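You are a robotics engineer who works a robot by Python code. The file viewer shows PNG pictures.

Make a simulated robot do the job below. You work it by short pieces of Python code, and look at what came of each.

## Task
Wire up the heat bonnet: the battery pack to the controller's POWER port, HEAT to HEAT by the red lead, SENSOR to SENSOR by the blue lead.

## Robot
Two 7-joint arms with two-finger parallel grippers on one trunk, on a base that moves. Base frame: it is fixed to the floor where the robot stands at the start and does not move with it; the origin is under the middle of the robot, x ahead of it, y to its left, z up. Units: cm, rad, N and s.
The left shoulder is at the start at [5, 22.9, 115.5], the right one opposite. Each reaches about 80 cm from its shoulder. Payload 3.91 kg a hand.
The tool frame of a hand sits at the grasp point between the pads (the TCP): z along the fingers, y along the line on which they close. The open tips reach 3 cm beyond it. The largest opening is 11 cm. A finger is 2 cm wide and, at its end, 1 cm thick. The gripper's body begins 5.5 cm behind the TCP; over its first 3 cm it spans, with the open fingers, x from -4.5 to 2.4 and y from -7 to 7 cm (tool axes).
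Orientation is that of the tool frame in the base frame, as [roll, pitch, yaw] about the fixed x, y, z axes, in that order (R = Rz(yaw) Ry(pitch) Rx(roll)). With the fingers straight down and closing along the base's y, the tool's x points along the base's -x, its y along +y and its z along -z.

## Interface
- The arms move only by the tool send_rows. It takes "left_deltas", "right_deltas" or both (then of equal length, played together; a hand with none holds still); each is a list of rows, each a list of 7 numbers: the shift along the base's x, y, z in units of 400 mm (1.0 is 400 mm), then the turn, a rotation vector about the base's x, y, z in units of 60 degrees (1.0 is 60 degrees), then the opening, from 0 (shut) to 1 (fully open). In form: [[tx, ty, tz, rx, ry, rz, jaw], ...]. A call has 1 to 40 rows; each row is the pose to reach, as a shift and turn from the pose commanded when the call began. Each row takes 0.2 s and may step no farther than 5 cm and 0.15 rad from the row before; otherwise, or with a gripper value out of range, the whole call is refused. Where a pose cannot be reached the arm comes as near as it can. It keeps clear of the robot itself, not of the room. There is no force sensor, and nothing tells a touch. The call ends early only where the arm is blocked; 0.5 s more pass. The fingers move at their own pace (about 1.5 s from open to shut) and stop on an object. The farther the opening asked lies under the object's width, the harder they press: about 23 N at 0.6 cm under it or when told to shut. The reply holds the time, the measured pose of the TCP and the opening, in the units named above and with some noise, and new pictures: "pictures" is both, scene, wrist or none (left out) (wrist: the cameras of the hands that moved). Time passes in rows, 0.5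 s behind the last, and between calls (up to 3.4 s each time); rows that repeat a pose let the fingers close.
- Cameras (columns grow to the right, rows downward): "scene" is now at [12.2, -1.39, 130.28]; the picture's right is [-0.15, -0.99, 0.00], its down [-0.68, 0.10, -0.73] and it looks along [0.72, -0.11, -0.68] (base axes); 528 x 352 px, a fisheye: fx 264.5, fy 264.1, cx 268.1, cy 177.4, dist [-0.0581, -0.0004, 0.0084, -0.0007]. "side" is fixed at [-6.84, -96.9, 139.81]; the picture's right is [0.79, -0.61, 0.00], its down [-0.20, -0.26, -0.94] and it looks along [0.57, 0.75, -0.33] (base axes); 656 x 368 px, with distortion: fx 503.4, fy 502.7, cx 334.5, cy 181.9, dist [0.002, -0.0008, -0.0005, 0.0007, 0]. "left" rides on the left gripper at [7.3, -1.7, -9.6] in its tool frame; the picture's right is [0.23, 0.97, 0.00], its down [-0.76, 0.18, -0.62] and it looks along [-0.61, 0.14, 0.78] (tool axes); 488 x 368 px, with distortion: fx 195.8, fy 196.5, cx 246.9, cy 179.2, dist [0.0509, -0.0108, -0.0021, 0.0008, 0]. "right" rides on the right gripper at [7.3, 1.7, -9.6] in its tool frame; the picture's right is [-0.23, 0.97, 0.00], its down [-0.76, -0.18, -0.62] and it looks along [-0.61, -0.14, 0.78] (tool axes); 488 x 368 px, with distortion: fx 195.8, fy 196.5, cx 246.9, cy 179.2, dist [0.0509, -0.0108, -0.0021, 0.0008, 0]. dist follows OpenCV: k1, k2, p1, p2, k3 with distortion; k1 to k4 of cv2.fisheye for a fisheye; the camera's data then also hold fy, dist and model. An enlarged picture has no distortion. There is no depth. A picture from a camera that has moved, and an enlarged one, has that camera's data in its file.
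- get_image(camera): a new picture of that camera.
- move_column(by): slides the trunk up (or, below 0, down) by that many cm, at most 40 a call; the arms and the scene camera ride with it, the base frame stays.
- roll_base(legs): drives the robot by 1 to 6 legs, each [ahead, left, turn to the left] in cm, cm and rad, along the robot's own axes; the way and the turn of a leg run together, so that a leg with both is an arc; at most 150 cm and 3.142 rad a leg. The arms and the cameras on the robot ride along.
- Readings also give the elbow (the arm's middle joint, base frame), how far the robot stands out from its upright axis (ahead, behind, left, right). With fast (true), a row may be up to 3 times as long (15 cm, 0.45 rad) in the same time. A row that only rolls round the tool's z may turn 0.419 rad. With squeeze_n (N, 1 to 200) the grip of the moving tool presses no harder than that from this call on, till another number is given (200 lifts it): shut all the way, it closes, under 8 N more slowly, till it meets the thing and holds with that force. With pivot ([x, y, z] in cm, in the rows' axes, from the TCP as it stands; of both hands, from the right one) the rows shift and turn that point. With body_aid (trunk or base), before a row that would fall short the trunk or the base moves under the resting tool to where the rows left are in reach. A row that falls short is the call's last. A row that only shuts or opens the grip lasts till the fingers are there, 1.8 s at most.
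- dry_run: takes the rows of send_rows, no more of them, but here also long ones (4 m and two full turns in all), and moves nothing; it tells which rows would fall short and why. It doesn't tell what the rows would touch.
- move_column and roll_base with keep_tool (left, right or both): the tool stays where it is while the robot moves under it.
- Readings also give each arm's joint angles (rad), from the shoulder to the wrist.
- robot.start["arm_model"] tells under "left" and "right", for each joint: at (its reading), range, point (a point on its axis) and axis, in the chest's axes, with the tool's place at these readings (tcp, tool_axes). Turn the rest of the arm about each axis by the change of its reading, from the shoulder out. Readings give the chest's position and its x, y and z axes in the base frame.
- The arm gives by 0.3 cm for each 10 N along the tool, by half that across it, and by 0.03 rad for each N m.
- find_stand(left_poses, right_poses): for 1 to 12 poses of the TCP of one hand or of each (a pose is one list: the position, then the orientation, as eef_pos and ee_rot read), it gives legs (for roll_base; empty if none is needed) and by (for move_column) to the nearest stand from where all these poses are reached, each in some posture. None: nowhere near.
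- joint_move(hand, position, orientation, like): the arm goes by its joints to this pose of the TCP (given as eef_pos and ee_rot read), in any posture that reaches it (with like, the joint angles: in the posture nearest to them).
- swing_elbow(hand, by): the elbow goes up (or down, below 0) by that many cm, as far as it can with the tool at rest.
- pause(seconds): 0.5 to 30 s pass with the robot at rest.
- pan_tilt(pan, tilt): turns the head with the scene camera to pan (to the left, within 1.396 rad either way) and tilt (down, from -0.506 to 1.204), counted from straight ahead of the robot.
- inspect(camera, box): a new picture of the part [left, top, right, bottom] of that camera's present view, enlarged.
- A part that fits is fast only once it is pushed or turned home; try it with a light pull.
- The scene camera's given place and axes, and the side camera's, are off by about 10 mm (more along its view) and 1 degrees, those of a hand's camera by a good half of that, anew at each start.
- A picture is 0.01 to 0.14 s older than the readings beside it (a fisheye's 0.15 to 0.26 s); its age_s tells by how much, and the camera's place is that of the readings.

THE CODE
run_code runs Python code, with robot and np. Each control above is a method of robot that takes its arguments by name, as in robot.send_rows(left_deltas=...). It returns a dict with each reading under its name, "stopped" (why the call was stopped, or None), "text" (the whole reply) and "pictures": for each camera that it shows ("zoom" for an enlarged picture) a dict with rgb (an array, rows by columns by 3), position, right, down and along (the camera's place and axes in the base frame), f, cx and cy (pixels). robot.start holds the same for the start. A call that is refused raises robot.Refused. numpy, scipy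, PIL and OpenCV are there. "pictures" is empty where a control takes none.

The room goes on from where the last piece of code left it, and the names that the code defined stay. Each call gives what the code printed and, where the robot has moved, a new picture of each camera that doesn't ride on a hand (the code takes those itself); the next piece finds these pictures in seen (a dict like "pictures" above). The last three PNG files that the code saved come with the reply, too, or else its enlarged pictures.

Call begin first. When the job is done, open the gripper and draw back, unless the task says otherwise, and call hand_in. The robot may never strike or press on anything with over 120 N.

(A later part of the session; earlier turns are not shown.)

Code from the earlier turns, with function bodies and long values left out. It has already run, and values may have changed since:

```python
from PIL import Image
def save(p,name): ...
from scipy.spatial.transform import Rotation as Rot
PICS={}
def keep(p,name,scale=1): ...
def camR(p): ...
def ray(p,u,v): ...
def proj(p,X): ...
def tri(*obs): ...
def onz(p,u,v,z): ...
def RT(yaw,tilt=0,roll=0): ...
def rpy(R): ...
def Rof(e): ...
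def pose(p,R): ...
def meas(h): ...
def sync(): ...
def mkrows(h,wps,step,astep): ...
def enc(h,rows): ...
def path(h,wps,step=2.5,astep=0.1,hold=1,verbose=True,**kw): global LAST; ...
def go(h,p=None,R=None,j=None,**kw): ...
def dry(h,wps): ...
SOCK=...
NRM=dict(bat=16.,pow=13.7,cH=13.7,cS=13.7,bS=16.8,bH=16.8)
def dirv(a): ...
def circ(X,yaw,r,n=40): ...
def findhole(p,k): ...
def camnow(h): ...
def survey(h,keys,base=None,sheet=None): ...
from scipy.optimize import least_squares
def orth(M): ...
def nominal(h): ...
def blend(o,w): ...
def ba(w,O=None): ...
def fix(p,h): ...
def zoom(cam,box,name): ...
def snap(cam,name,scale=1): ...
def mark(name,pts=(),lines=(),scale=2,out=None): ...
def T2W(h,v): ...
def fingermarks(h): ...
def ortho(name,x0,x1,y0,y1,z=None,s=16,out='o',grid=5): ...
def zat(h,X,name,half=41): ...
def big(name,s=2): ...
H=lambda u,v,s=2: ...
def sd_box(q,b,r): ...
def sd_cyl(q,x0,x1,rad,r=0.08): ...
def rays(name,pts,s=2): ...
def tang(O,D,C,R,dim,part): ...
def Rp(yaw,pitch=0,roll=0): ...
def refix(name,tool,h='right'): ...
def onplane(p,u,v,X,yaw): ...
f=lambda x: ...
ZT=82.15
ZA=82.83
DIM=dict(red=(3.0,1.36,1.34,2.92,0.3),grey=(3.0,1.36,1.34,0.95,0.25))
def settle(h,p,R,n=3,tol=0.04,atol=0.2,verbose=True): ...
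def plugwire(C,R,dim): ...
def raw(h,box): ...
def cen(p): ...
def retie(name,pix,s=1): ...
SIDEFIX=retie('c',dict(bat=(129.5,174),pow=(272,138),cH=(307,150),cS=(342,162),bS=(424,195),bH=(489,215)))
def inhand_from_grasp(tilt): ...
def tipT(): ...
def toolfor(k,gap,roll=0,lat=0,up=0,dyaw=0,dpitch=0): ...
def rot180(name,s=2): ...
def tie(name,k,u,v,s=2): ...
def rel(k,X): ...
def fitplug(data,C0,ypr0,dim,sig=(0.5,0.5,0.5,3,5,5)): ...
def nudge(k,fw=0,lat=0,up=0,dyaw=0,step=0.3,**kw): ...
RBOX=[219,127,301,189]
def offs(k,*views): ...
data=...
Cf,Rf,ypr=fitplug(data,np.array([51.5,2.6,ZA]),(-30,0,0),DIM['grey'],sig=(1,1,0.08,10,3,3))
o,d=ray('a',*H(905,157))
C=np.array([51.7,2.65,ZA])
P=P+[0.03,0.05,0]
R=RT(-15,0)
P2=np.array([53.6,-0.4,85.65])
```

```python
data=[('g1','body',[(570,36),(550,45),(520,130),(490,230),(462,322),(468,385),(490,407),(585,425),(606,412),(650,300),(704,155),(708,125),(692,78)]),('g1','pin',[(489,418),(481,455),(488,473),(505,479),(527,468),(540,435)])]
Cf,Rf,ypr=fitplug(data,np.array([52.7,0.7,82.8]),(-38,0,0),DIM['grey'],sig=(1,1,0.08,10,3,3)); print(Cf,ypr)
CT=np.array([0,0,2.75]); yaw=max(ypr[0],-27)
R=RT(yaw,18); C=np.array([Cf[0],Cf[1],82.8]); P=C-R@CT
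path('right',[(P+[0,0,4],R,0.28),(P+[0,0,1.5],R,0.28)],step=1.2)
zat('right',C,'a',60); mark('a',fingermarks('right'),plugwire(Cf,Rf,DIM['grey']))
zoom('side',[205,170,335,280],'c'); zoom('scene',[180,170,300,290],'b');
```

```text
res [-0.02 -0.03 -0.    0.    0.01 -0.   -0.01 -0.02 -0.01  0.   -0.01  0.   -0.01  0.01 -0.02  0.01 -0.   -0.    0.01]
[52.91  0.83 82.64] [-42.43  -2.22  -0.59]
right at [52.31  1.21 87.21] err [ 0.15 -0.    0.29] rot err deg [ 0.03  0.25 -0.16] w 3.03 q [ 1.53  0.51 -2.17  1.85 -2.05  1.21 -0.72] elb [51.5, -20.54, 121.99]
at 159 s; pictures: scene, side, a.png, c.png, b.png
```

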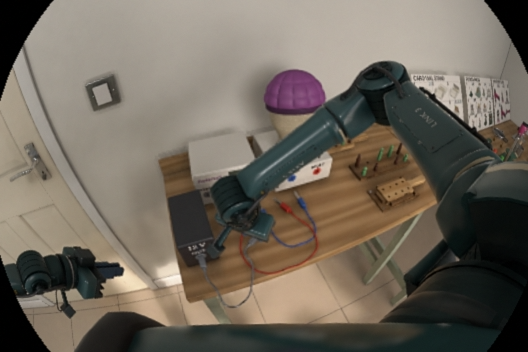

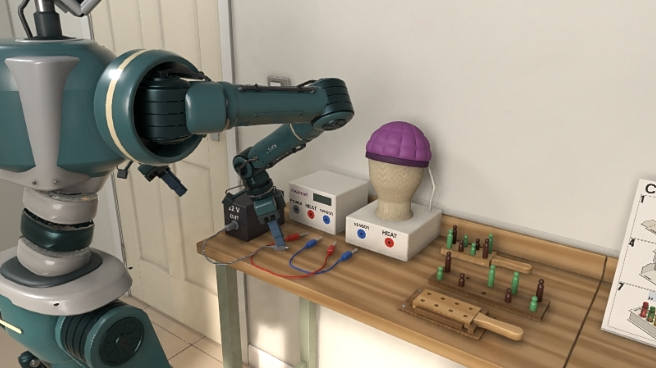

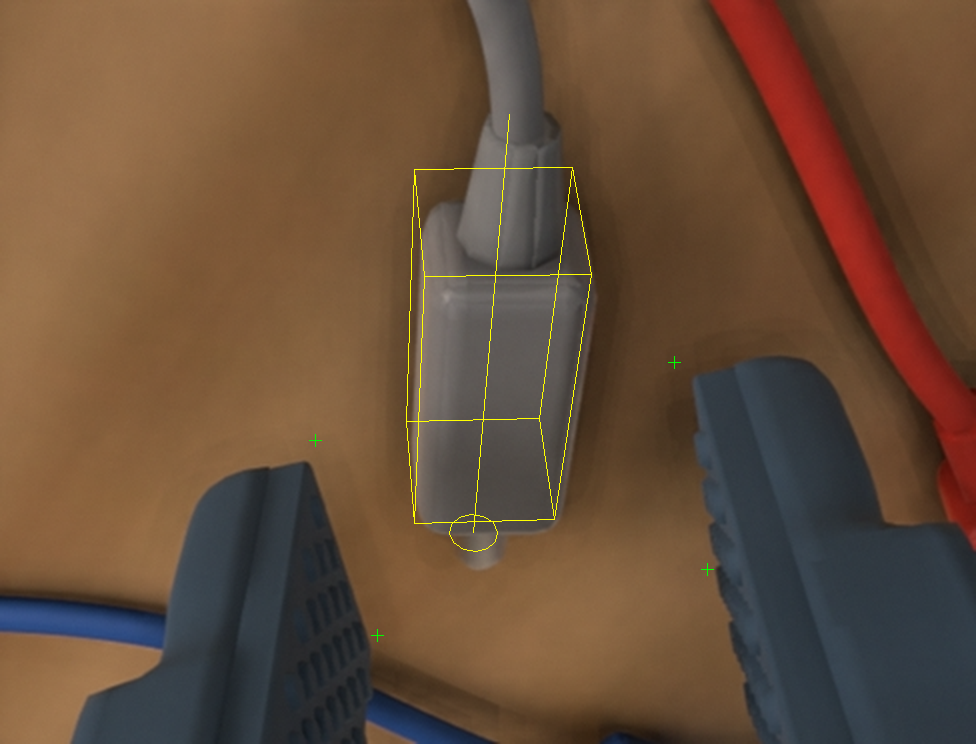

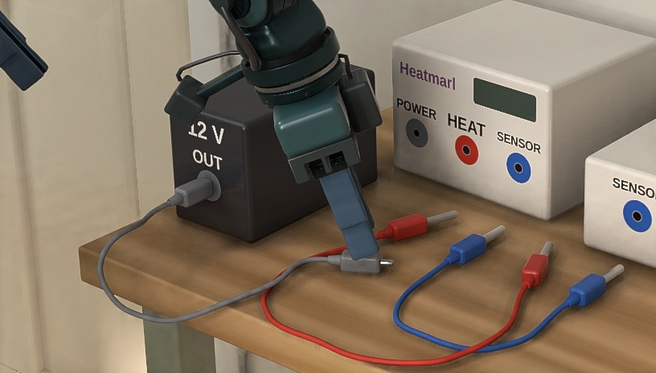

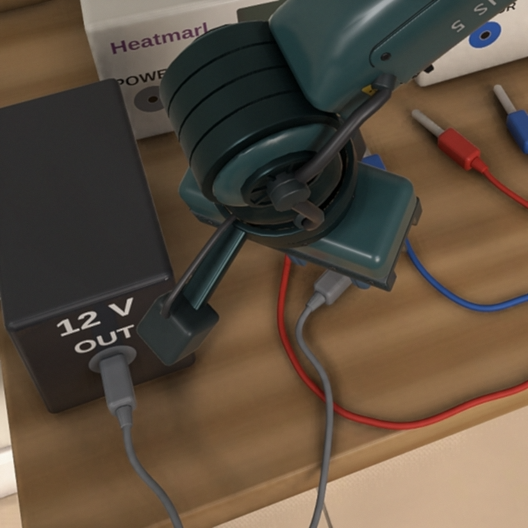

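```python
C=np.array([52.93,0.9,82.78]); P=C-R@CT
go('right',P+[0,0,0.5],R,step=0.5); go('right',P,R,step=0.3)
zat('right',C,'a',55); mark('a',fingermarks('right'))
go('right',j=0.0,hold=4)
go('right',P+[0,0,2.0],R,step=0.7)
zoom('right',RBOX,'b'); big('b')
zoom('side',[235,215,305,260],'c')
```

```text
right at [52.26  1.24 86.07] err [ 0.09 -0.05  0.17] rot err deg [ 0.03  0.25 -0.16] w 3.03 q [ 1.5   0.5  -2.18  1.83 -2.07  1.2  -0.72] elb [51.85, -20.3, 121.36]
right at [52.12  1.2  85.5 ] err [-0.05 -0.09  0.1 ] rot err deg [ 0.03  0.25 -0.16] w 3.03 q [ 1.49  0.5  -2.19  1.82 -2.08  1.19 -0.71] elb [51.49, -20.08, 120.84]
right at [52.12  1.2  85.51] err [-0.05 -0.09  0.11] rot err deg [ 0.03  0.25 -0.16] w 1.31 q [ 1.49  0.5  -2.19  1.82 -2.08  1.19 -0.71] elb [51.49, -20.08, 120.84]
right at [52.21  1.28 87.74] err [ 0.04 -0.01  0.34] rot err deg [ 0.06  0.3  -0.11] w 1.31 q [ 1.53  0.52 -2.17  1.86 -2.05  1.22 -0.72] elb [51.78, -20.73, 122.52]
at 163 s; pictures: scene, side, a.png, b.png, c.png
```

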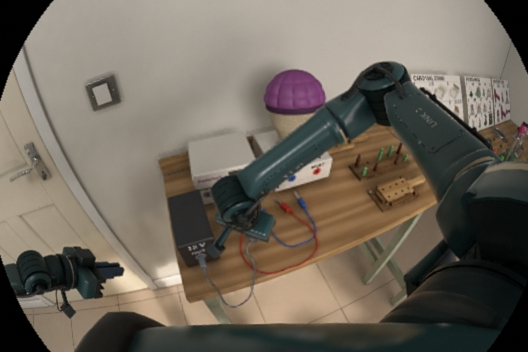

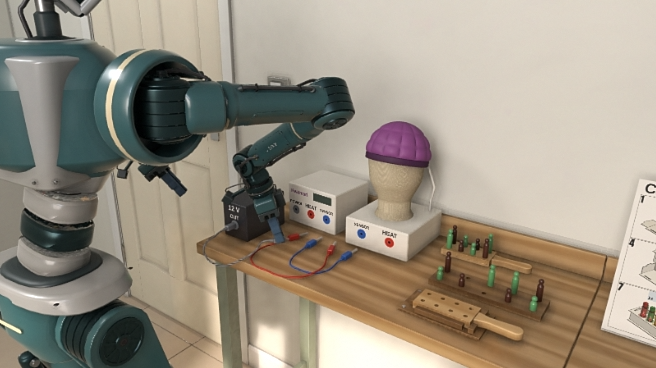

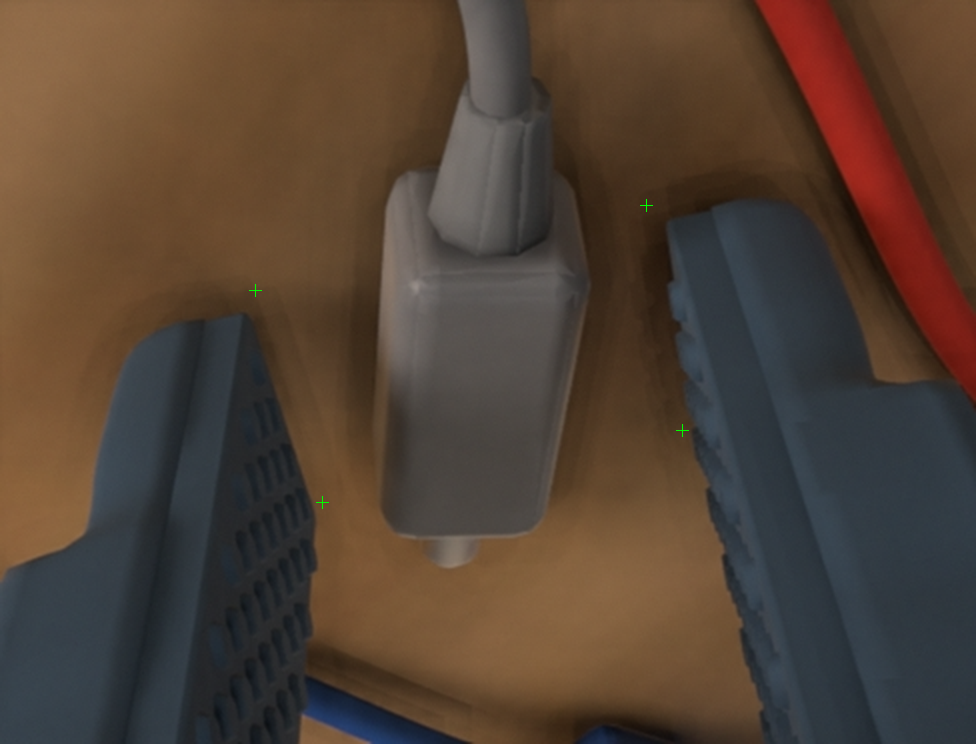

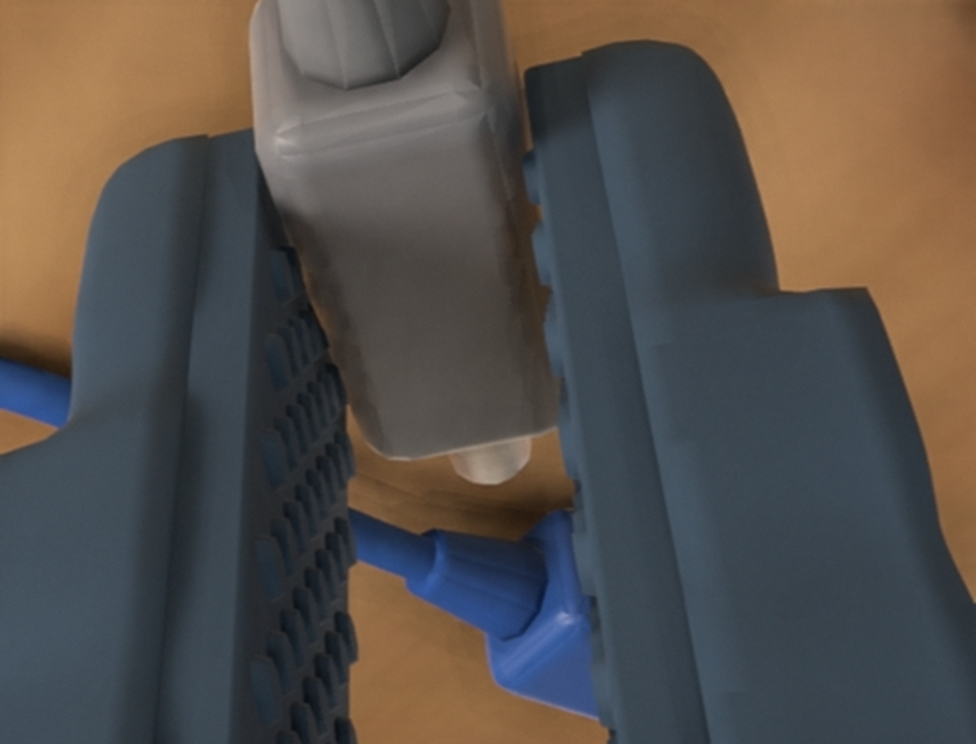

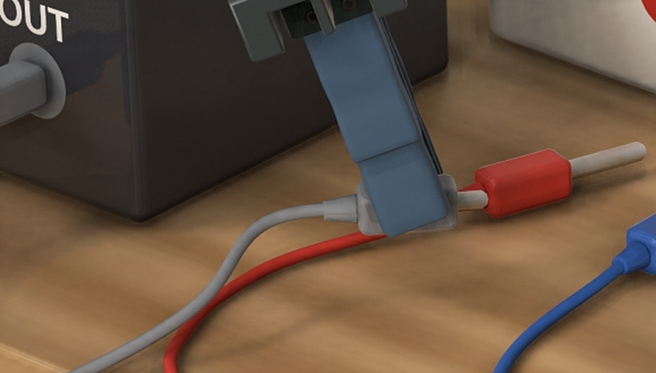

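```python
def sidefix(name):
    p=PICS[name]; p['position']=np.array(p['position'])+SIDEFIX[:3]; p['right'],p['down'],p['along']=(Rot.from_rotvec(SIDEFIX[3:]).as_matrix()@orth(camR(p))).T
sidefix('c')
Pm,Rm_=meas('right'); Cw=Pm+Rm_@CT
a=onplane('c',326,210,Cw,-27+90); b=onplane('c',486,201,Cw,-27+90); print(a,b,'pitch',np.degrees(np.arcsin((b-a)[2]/np.linalg.norm(b-a))),np.linalg.norm(b-a), 'centre in tool',Rm_.T@(b-(b-a)/np.linalg.norm(b-a)*2.45-Pm))
def fit_inhand(name,body,pin,c0,tilt0,dim,sig=(0.3,0.02,0.1,2.0,0.3)):
    Pm,Rm_=PICS[name]['tool']; RS=[(rays(name,body),'body'),(rays(name,pin),'pin')]; sig=np.array(sig); x0=np.r_[c0,tilt0,0]
    def mk(d):
        x=x0+(d-1)*sig; return x[:3],RT(0,x[3]).T@Rp(x[4]),x
    def f(d):
        c,Rt,_=mk(d); return np.r_[np.concatenate([tang(*r,Pm+Rm_@c,Rm_@Rt,dim,part) for r,part in RS])/0.025,d-1]
    s=least_squares(f,np.ones(5),diff_step=1e-3,loss='soft_l1'); c,Rt,x=mk(s.x); print('inhand',x,'res',s.fun[:-5]*0.025); return dict(c=c,R=Rt,dim=dim)
IH=fit_inhand('b',[(250,40),(254,130),(375,452),(400,460),(470,447),(550,430),(502,10),(522,95)],[(452,460),(465,480),(490,485),(520,472),(531,445)],(0,0.02,2.8),18,DIM['grey'])
mark('b',[T2W('right',tipT())],plugwire(T2W('right',IH['c']),meas('right')[1]@IH['R'],IH['dim']))
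```

```text
[50.6   2.09 84.87] [54.89 -0.09 84.8 ] pitch -0.8493304430843 4.810630124947137 centre in tool [ 0.35 -0.    2.94]
inhand [ 0.17  0.03  2.81 18.36  0.14] res [-0.    0.01 -0.01  0.    0.01 -0.   -0.    0.01  0.01  0.   -0.01  0.    0.02]
at 163 s; pictures: b.png
```

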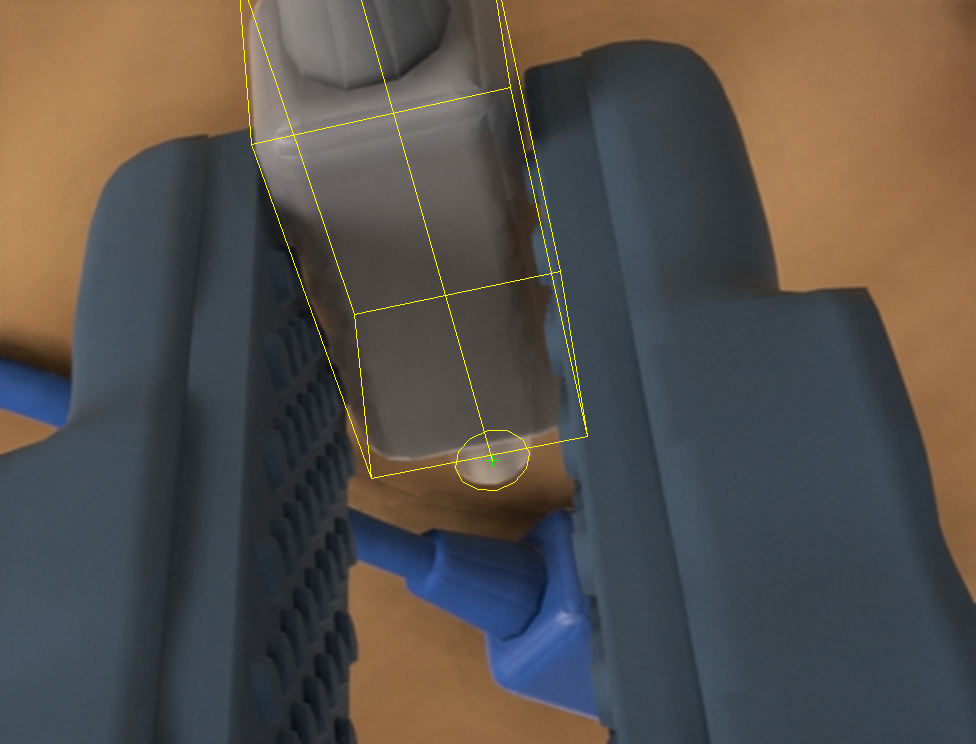

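```python
P,R=toolfor('pow',2.0,roll=16,lat=-3.0,up=0.3); print(P)
path('right',[((54,1.5,90),RT(0,18),None),((57,5,90.5),RT(13,18,10),None),(P,R,None)],step=0.8,astep=0.06)
snap('right','a',2)
zoom('side',[190,150,370,290],'c')
dry('left',[((45,38,110),RT(0,10),None),((64,30,103),RT(0,0),None)])
dry('left',[((45,38,110),RT(0,10),None),((63,30,101),RT(-25,0),None)])
```

```text
[61.15  7.57 89.13]
right at [61.28  7.6  89.27] err [0.13 0.03 0.14] rot err deg [-0.02  0.23 -0.01] w 1.31 q [ 1.55  0.61 -2.12  1.62 -1.96  0.67 -1.66] elb [51.53, -23.49, 122.7]
left hand would fall short: row 11 (row 11: joint 7 at its end (1 is at the shoulder); short by 2.0 cm and 0.017 rad; no clear posture reaches the last pose from here; it does with the base 10.0 cm ahead and 0.0 to the left; it does with the tool turned by [0.367, -0.367, 0.0] rad about the base axes; with body_aid the robot looks for a place from which the rows are in reach)
left hand would fall short: row 10, 11 (row 10: joint 7 at its end (1 is at the shoulder); short by 4.2 cm and 0.087 rad; another posture of the arm reaches the last pose; with body_aid the robot looks for a place from which the rows are in reach)
at 168 s; pictures: scene, side, a.png, c.png
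```

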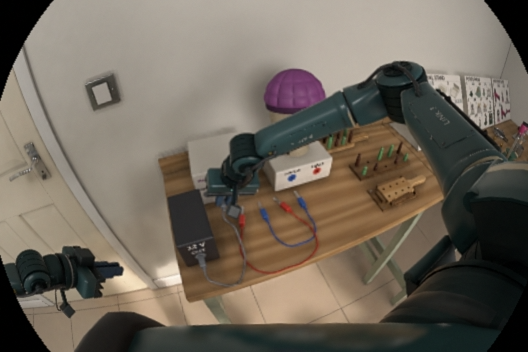

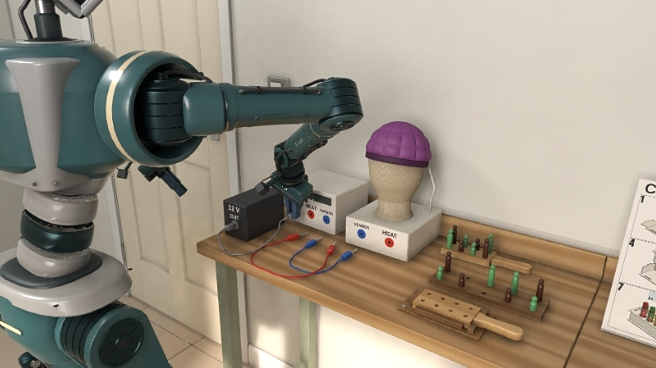

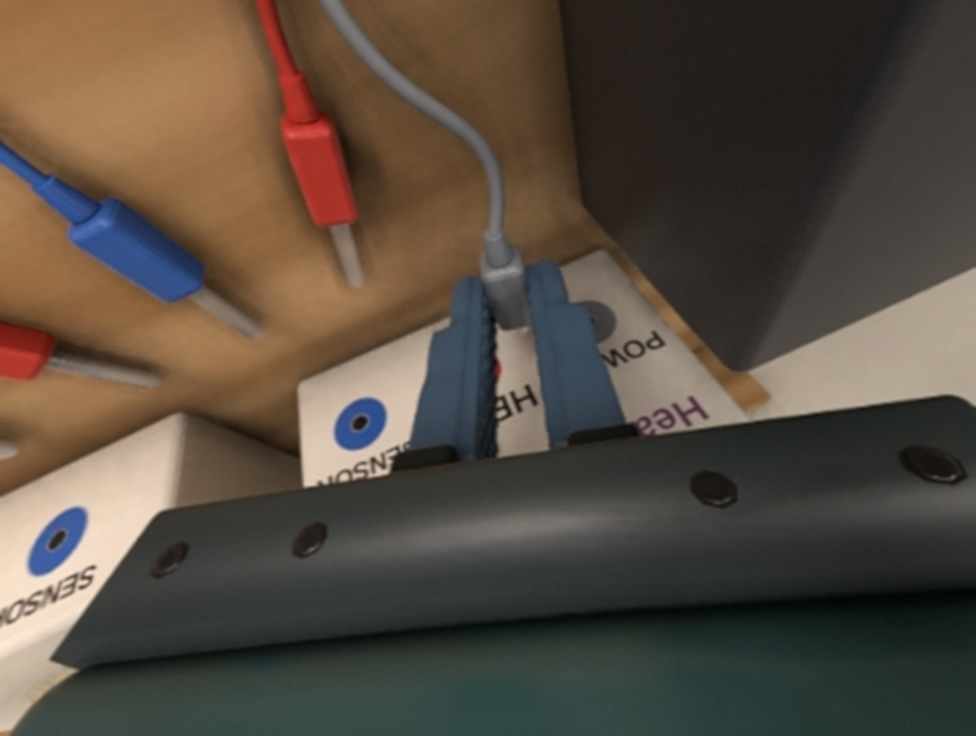

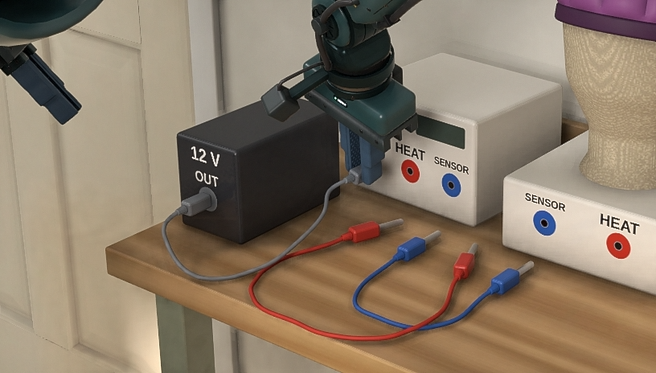

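```python
print('bottom',rel('pow',onz('a',*H(582,203),ZT+0.1)),rel('pow',onz('a',*H(560,0),ZT+0.1)))
for z in(91.8,92.1): print('top',rel('pow',onz('a',*H(738,368),z)))
P,R=toolfor('pow',0.9,roll=16,lat=-3.0,up=0.0); go('right',P,R,step=0.5)
P,R=toolfor('pow',0.8,roll=16,lat=-0.5,up=0.0); go('right',P,R,step=0.4)
zoom('right',RBOX,'a'); mark('a',[T2W('right',tipT()),SOCK['pow']])
zoom('right',[230,80,400,208],'b'); big('b')
zoom('side',[270,172,340,227],'c');
```

```text
bottom [-2.75  1.89 -3.98] [-9.7   1.42 -3.98]
top [-2.61  2.19  5.57]
top [-3.45  1.7   5.87]
right at [62.14  7.79 88.85] err [-0.08 -0.04  0.02] rot err deg [-0.02  0.23 -0.01] w 1.31 q [ 1.54  0.6  -2.12  1.58 -1.92  0.66 -1.71] elb [51.34, -23.13, 122.43]
right at [61.79 10.27 88.89] err [ 0.06 -0.02  0.06] rot err deg [-0.1   0.04 -0.27] w 1.31 q [ 1.52  0.53 -2.09  1.53 -1.92  0.68 -1.68] elb [51.65, -20.47, 121.71]
at 171 s; pictures: scene, side, a.png, b.png, c.png
```

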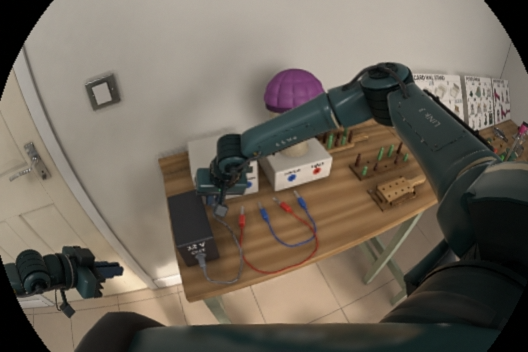

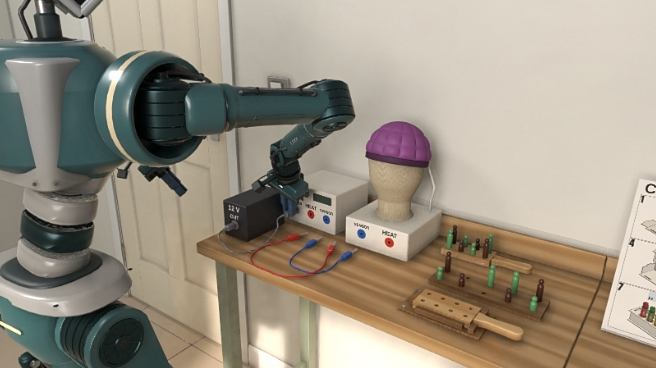

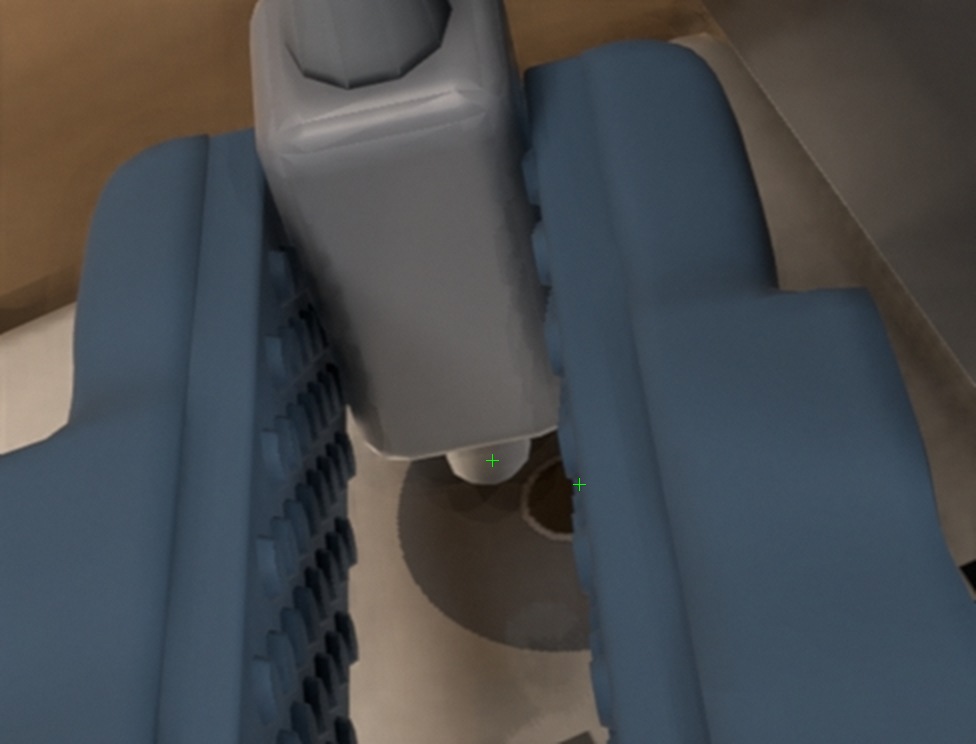

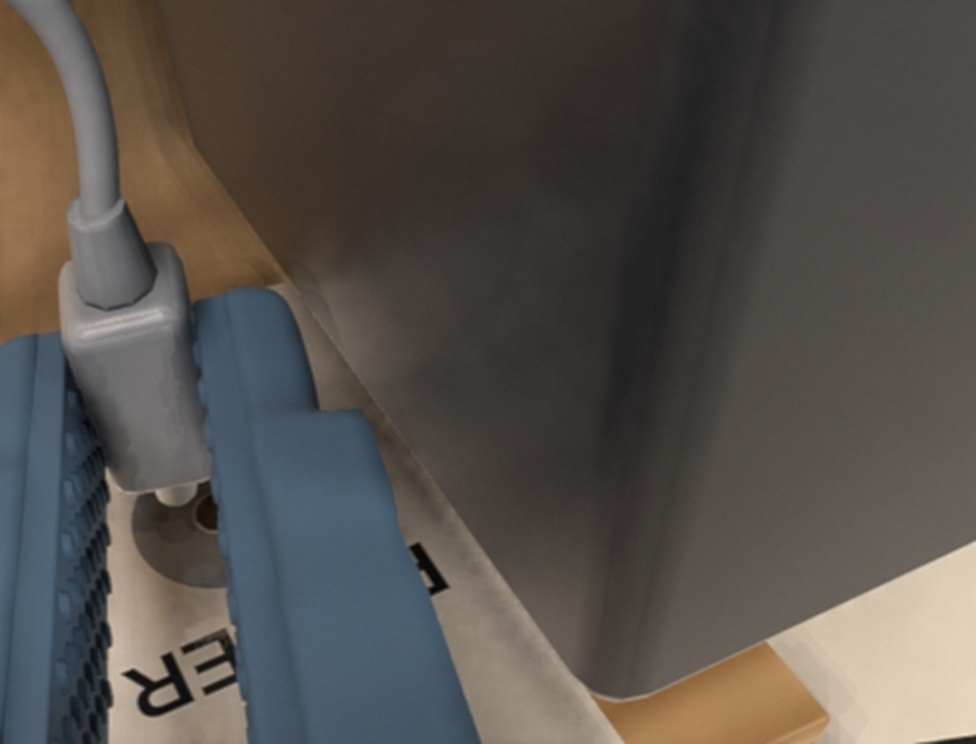

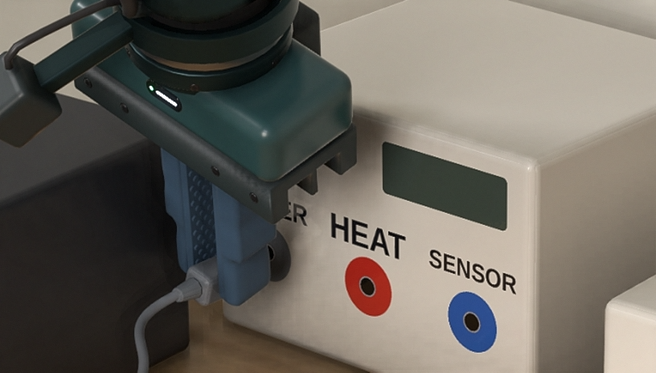

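```python
def off1(k,name,hole):
    X=onplane(name,*H(*hole),SOCK[k],NRM[k]); Pm,Rm_=PICS[name]['tool']; tip=Pm+Rm_@tipT(); r=rel(k,tip-X+SOCK[k]); print('single-view tip rel',r,'hole shift',rel(k,X)); return r
r=off1('pow','a',(570,497))
sidefix('c'); print(tie('c','cH',368,287,s=1),proj('c',SOCK['cS']),proj('c',SOCK['pow']))
Pm,Rm_=meas('right'); ax=Rm_@IH['R'][:,0]; tip=SOCK['pow']+dirv(13.6)*r[0]+dirv(103.6)*r[1]+[0,0,r[2]]; Cw=tip-ax*2.45
print('axis pitch',np.degrees(np.arcsin(ax[2])))
mark('c',[SOCK['pow'],SOCK['cH'],SOCK['cS']],plugwire(Cw,Rm_@IH['R'],IH['dim']),scale=4,out='cc')
Image.open('cc.png').crop((500,850,1300,1400)).save('cc.png')
```

```text
single-view tip rel [-0.74 -0.45 -0.01] hole shift [-0.   -0.1   0.06]
[-0.02  0.01 -0.01] [472.21 321.9 ] [267.63 252.48]
axis pitch -0.0632734326239141
at 171 s; pictures: cc.png
```

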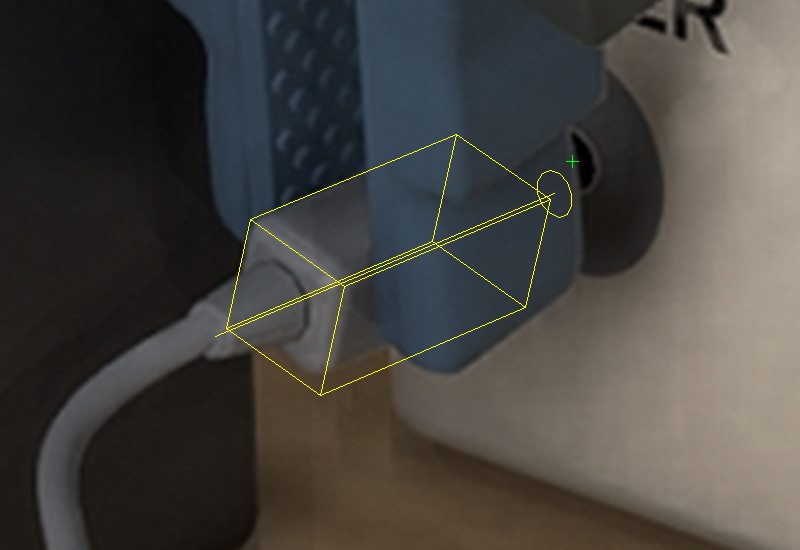

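```python
nudge('pow',0.55,0.1,-0.04); nudge('pow',0.0,0.32,0)
zoom('right',RBOX,'a'); mark('a',[T2W('right',tipT()),T2W('right',tipT())+dirv(13.6)*0.25])
zoom('right',[230,80,400,208],'b'); big('b')
zoom('side',[270,172,340,227],'c');
```

```text
right at [62.33 10.51 88.91] err [ 0.09 -0.    0.12] rot err deg [-0.1   0.04 -0.27] w 1.31 q [ 1.52  0.52 -2.09  1.51 -1.89  0.67 -1.71] elb [51.6, -20.97, 122.03]
right at [62.19 10.68 89.  ] err [ 0.03 -0.14  0.21] rot err deg [-0.06  0.11 -0.31] w 1.31 q [ 1.52  0.52 -2.09  1.51 -1.9   0.68 -1.7 ] elb [51.7, -20.36, 121.95]
at 172 s; pictures: scene, side, a.png, b.png, c.png
```

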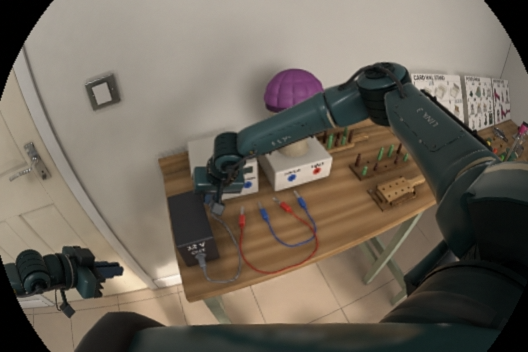

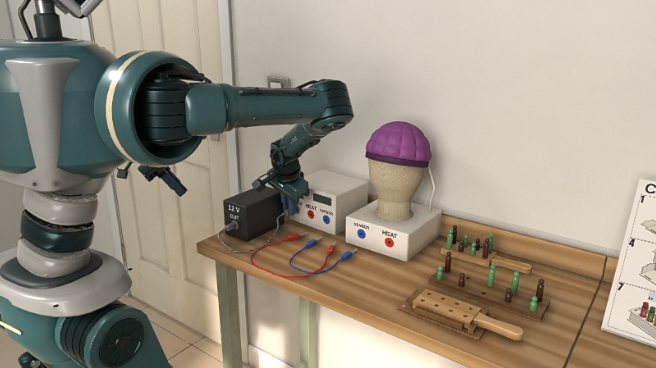

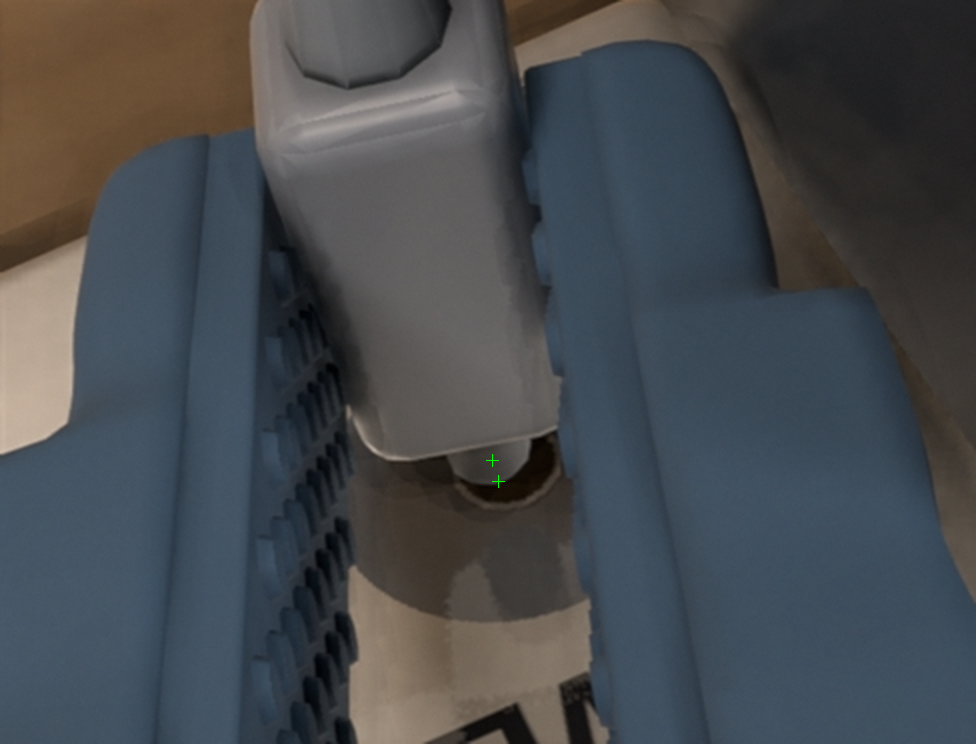

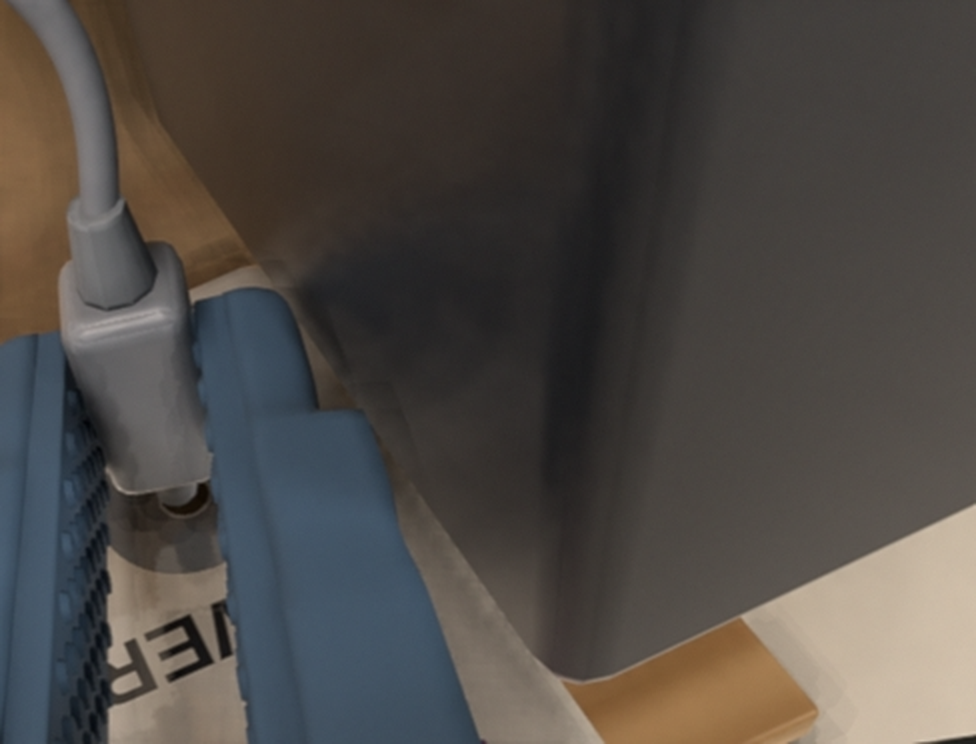

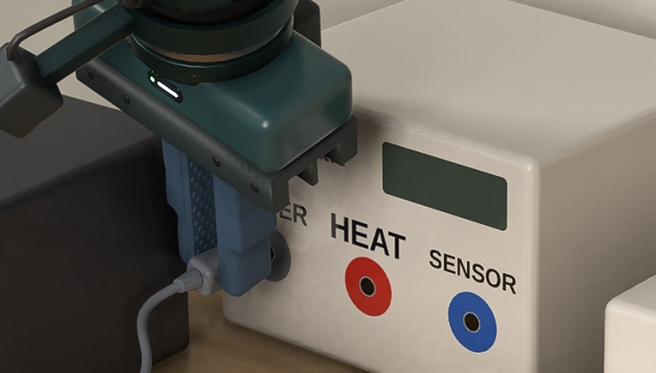

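```python
r=off1('pow','a',(506,465))
def sidecheck(k,r,ref,uv,crop):
    sidefix('c'); tie('c',ref,*uv,s=1)
    Pm,Rm_=meas('right'); ax=Rm_@IH['R'][:,0]; tip=SOCK[k]+dirv(NRM[k])*r[0]+dirv(NRM[k]+90)*r[1]+[0,0,r[2]]; Cw=tip-ax*(1.5+IH['dim'][3])
    print('tail px',proj('c',Cw-ax*2.5),'rear face px',proj('c',Cw-ax*1.5))
    mark('c',[SOCK[k]],plugwire(Cw,Rm_@IH['R'],IH['dim']),scale=4,out='cc'); u,v=proj('c',Cw)*4
    Image.open('cc.png').crop((int(u-400),int(v-300),int(u+400),int(v+300))).save('cc.png')
sidecheck('pow',r,'cH',(368,287),None)
```

```text
single-view tip rel [-0.26 -0.1   0.11] hole shift [-0.   -0.15  0.05]
tail px [180.53 287.69] rear face px [197.97 280.42]
at 172 s; pictures: cc.png
```

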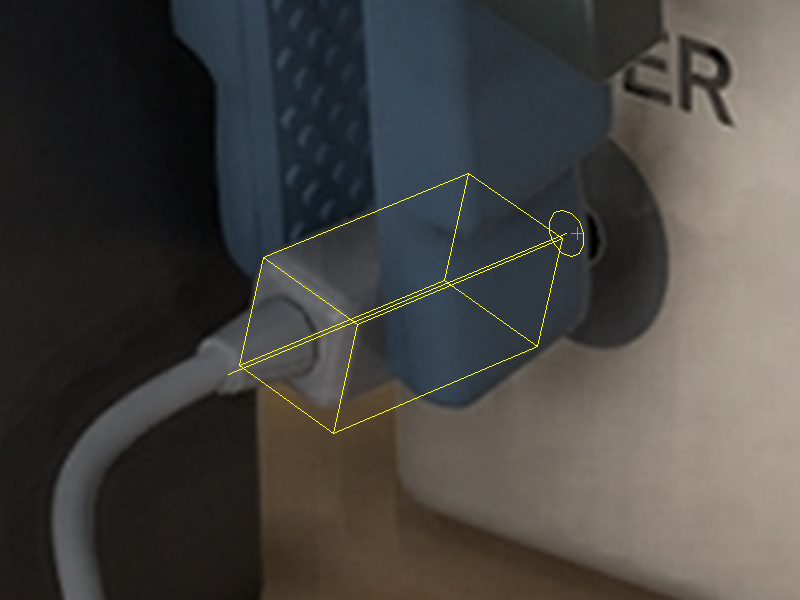

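```python
nudge('pow',0.12,0.08,-0.14)
zoom('right',RBOX,'a'); mark('a',[T2W('right',tipT()),T2W('right',tipT())+dirv(13.6)*0.18])
zoom('side',[270,172,340,227],'c');
```

```text
right at [62.15 10.83 88.84] err [-0.11 -0.1   0.19] rot err deg [-0.12  0.15 -0.1 ] w 1.31 q [ 1.52  0.51 -2.09  1.5  -1.89  0.68 -1.71] elb [51.7, -20.19, 121.78]
at 172 s; pictures: scene, side, a.png, c.png
```

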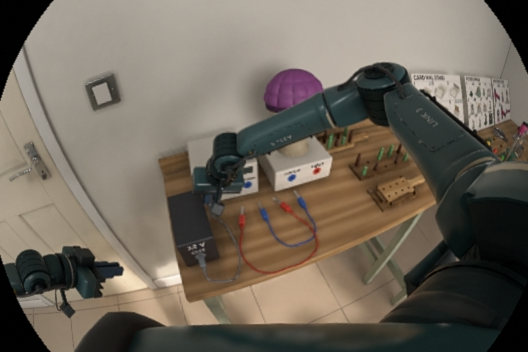

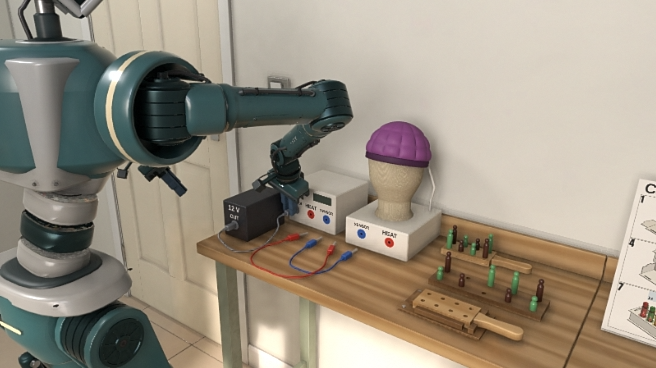

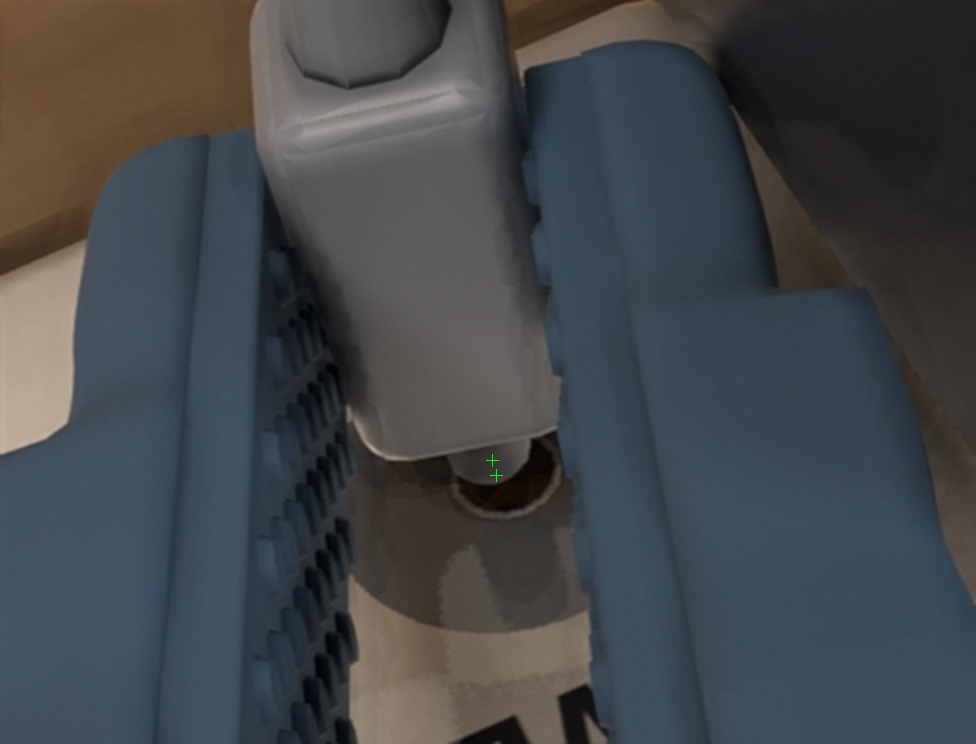

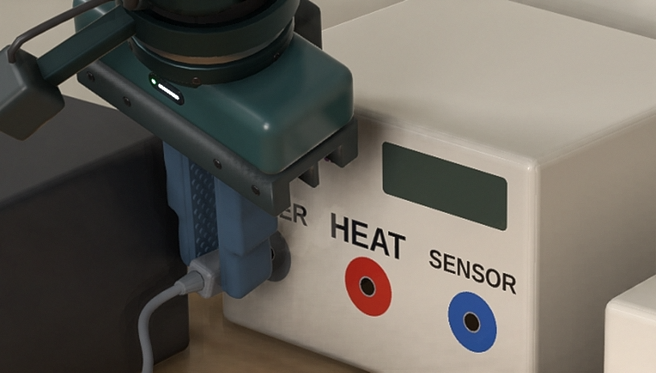

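```python
nudge('pow',0.05,0.06,0.0)
nudge('pow',0.55,0.0,0.0,step=0.15)
zoom('right',RBOX,'a'); mark('a',[T2W('right',tipT())])
zoom('side',[270,172,340,227],'c');
```

```text
right at [62.15 10.84 88.84] err [-0.15 -0.16  0.19] rot err deg [-0.12  0.15 -0.1 ] w 1.31 q [ 1.52  0.51 -2.09  1.5  -1.89  0.68 -1.71] elb [51.7, -20.19, 121.78]
right at [62.8  10.88 88.73] err [-0.03 -0.25  0.08] rot err deg [0.07 0.36 0.14] w 1.31 q [ 1.51  0.5  -2.08  1.47 -1.86  0.67 -1.74] elb [51.65, -20.06, 121.55]
at 174 s; pictures: scene, side, a.png, c.png
```

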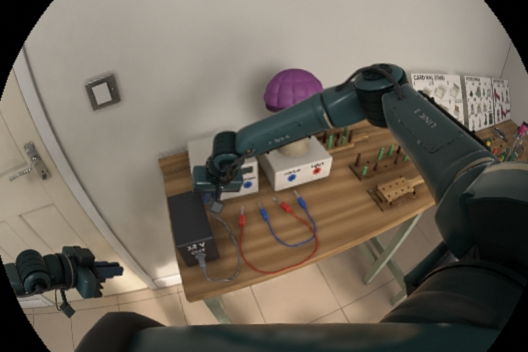

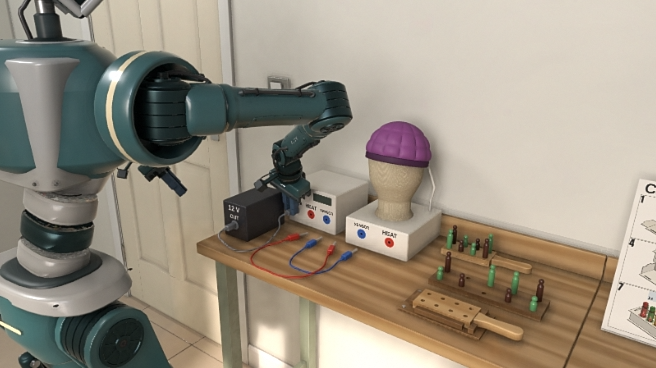

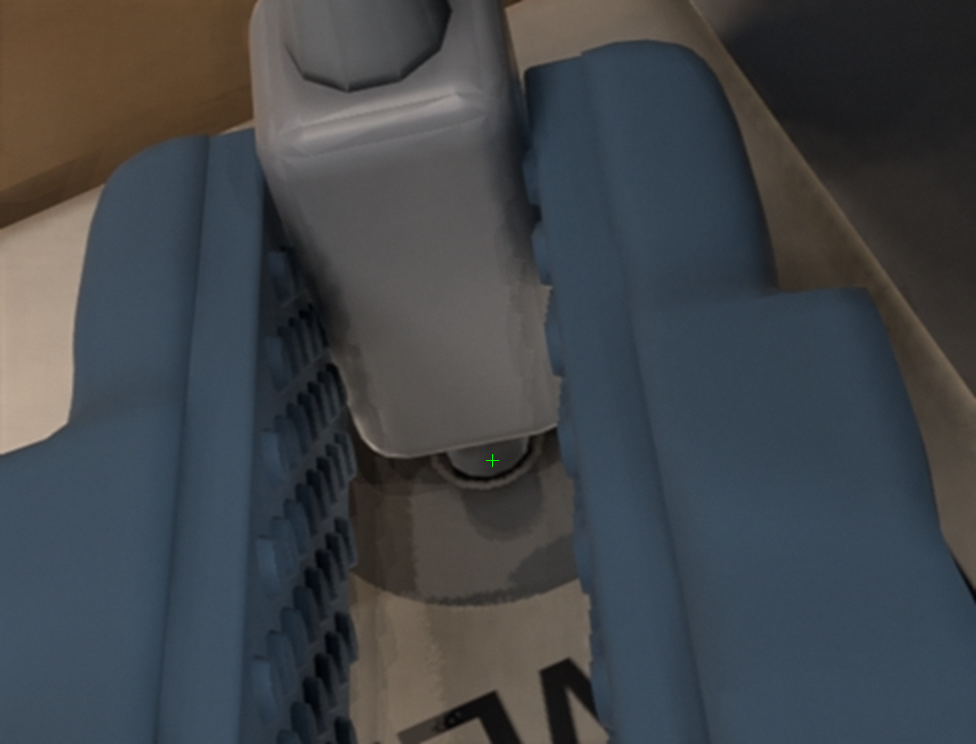

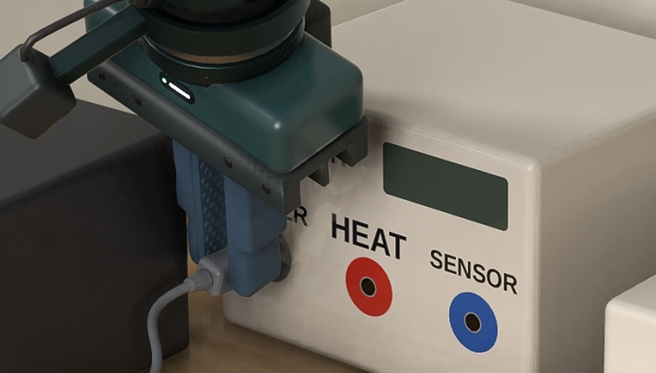

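```python
nudge('pow',0.5,-0.03,-0.03,step=0.15)
zoom('right',RBOX,'b'); mark('b',[T2W('right',tipT())])
nudge('pow',0.45,0.0,0.0,step=0.15)
zoom('right',RBOX,'a'); mark('a',[T2W('right',tipT())])
zoom('side',[270,172,340,227],'c');
```

```text
right at [63.04 11.15 88.72] err [-0.28 -0.07  0.1 ] rot err deg [-0.11  0.5   0.04] w 1.31 q [ 1.51  0.5  -2.08  1.45 -1.84  0.67 -1.77] elb [51.53, -19.99, 121.32]
right at [63.37 11.2  88.8 ] err [-0.39 -0.12  0.18] rot err deg [-0.01  0.52  0.18] w 1.31 q [ 1.5   0.49 -2.07  1.44 -1.82  0.67 -1.79] elb [51.53, -20.03, 121.52]
at 176 s; pictures: scene, side, b.png, a.png, c.png
```

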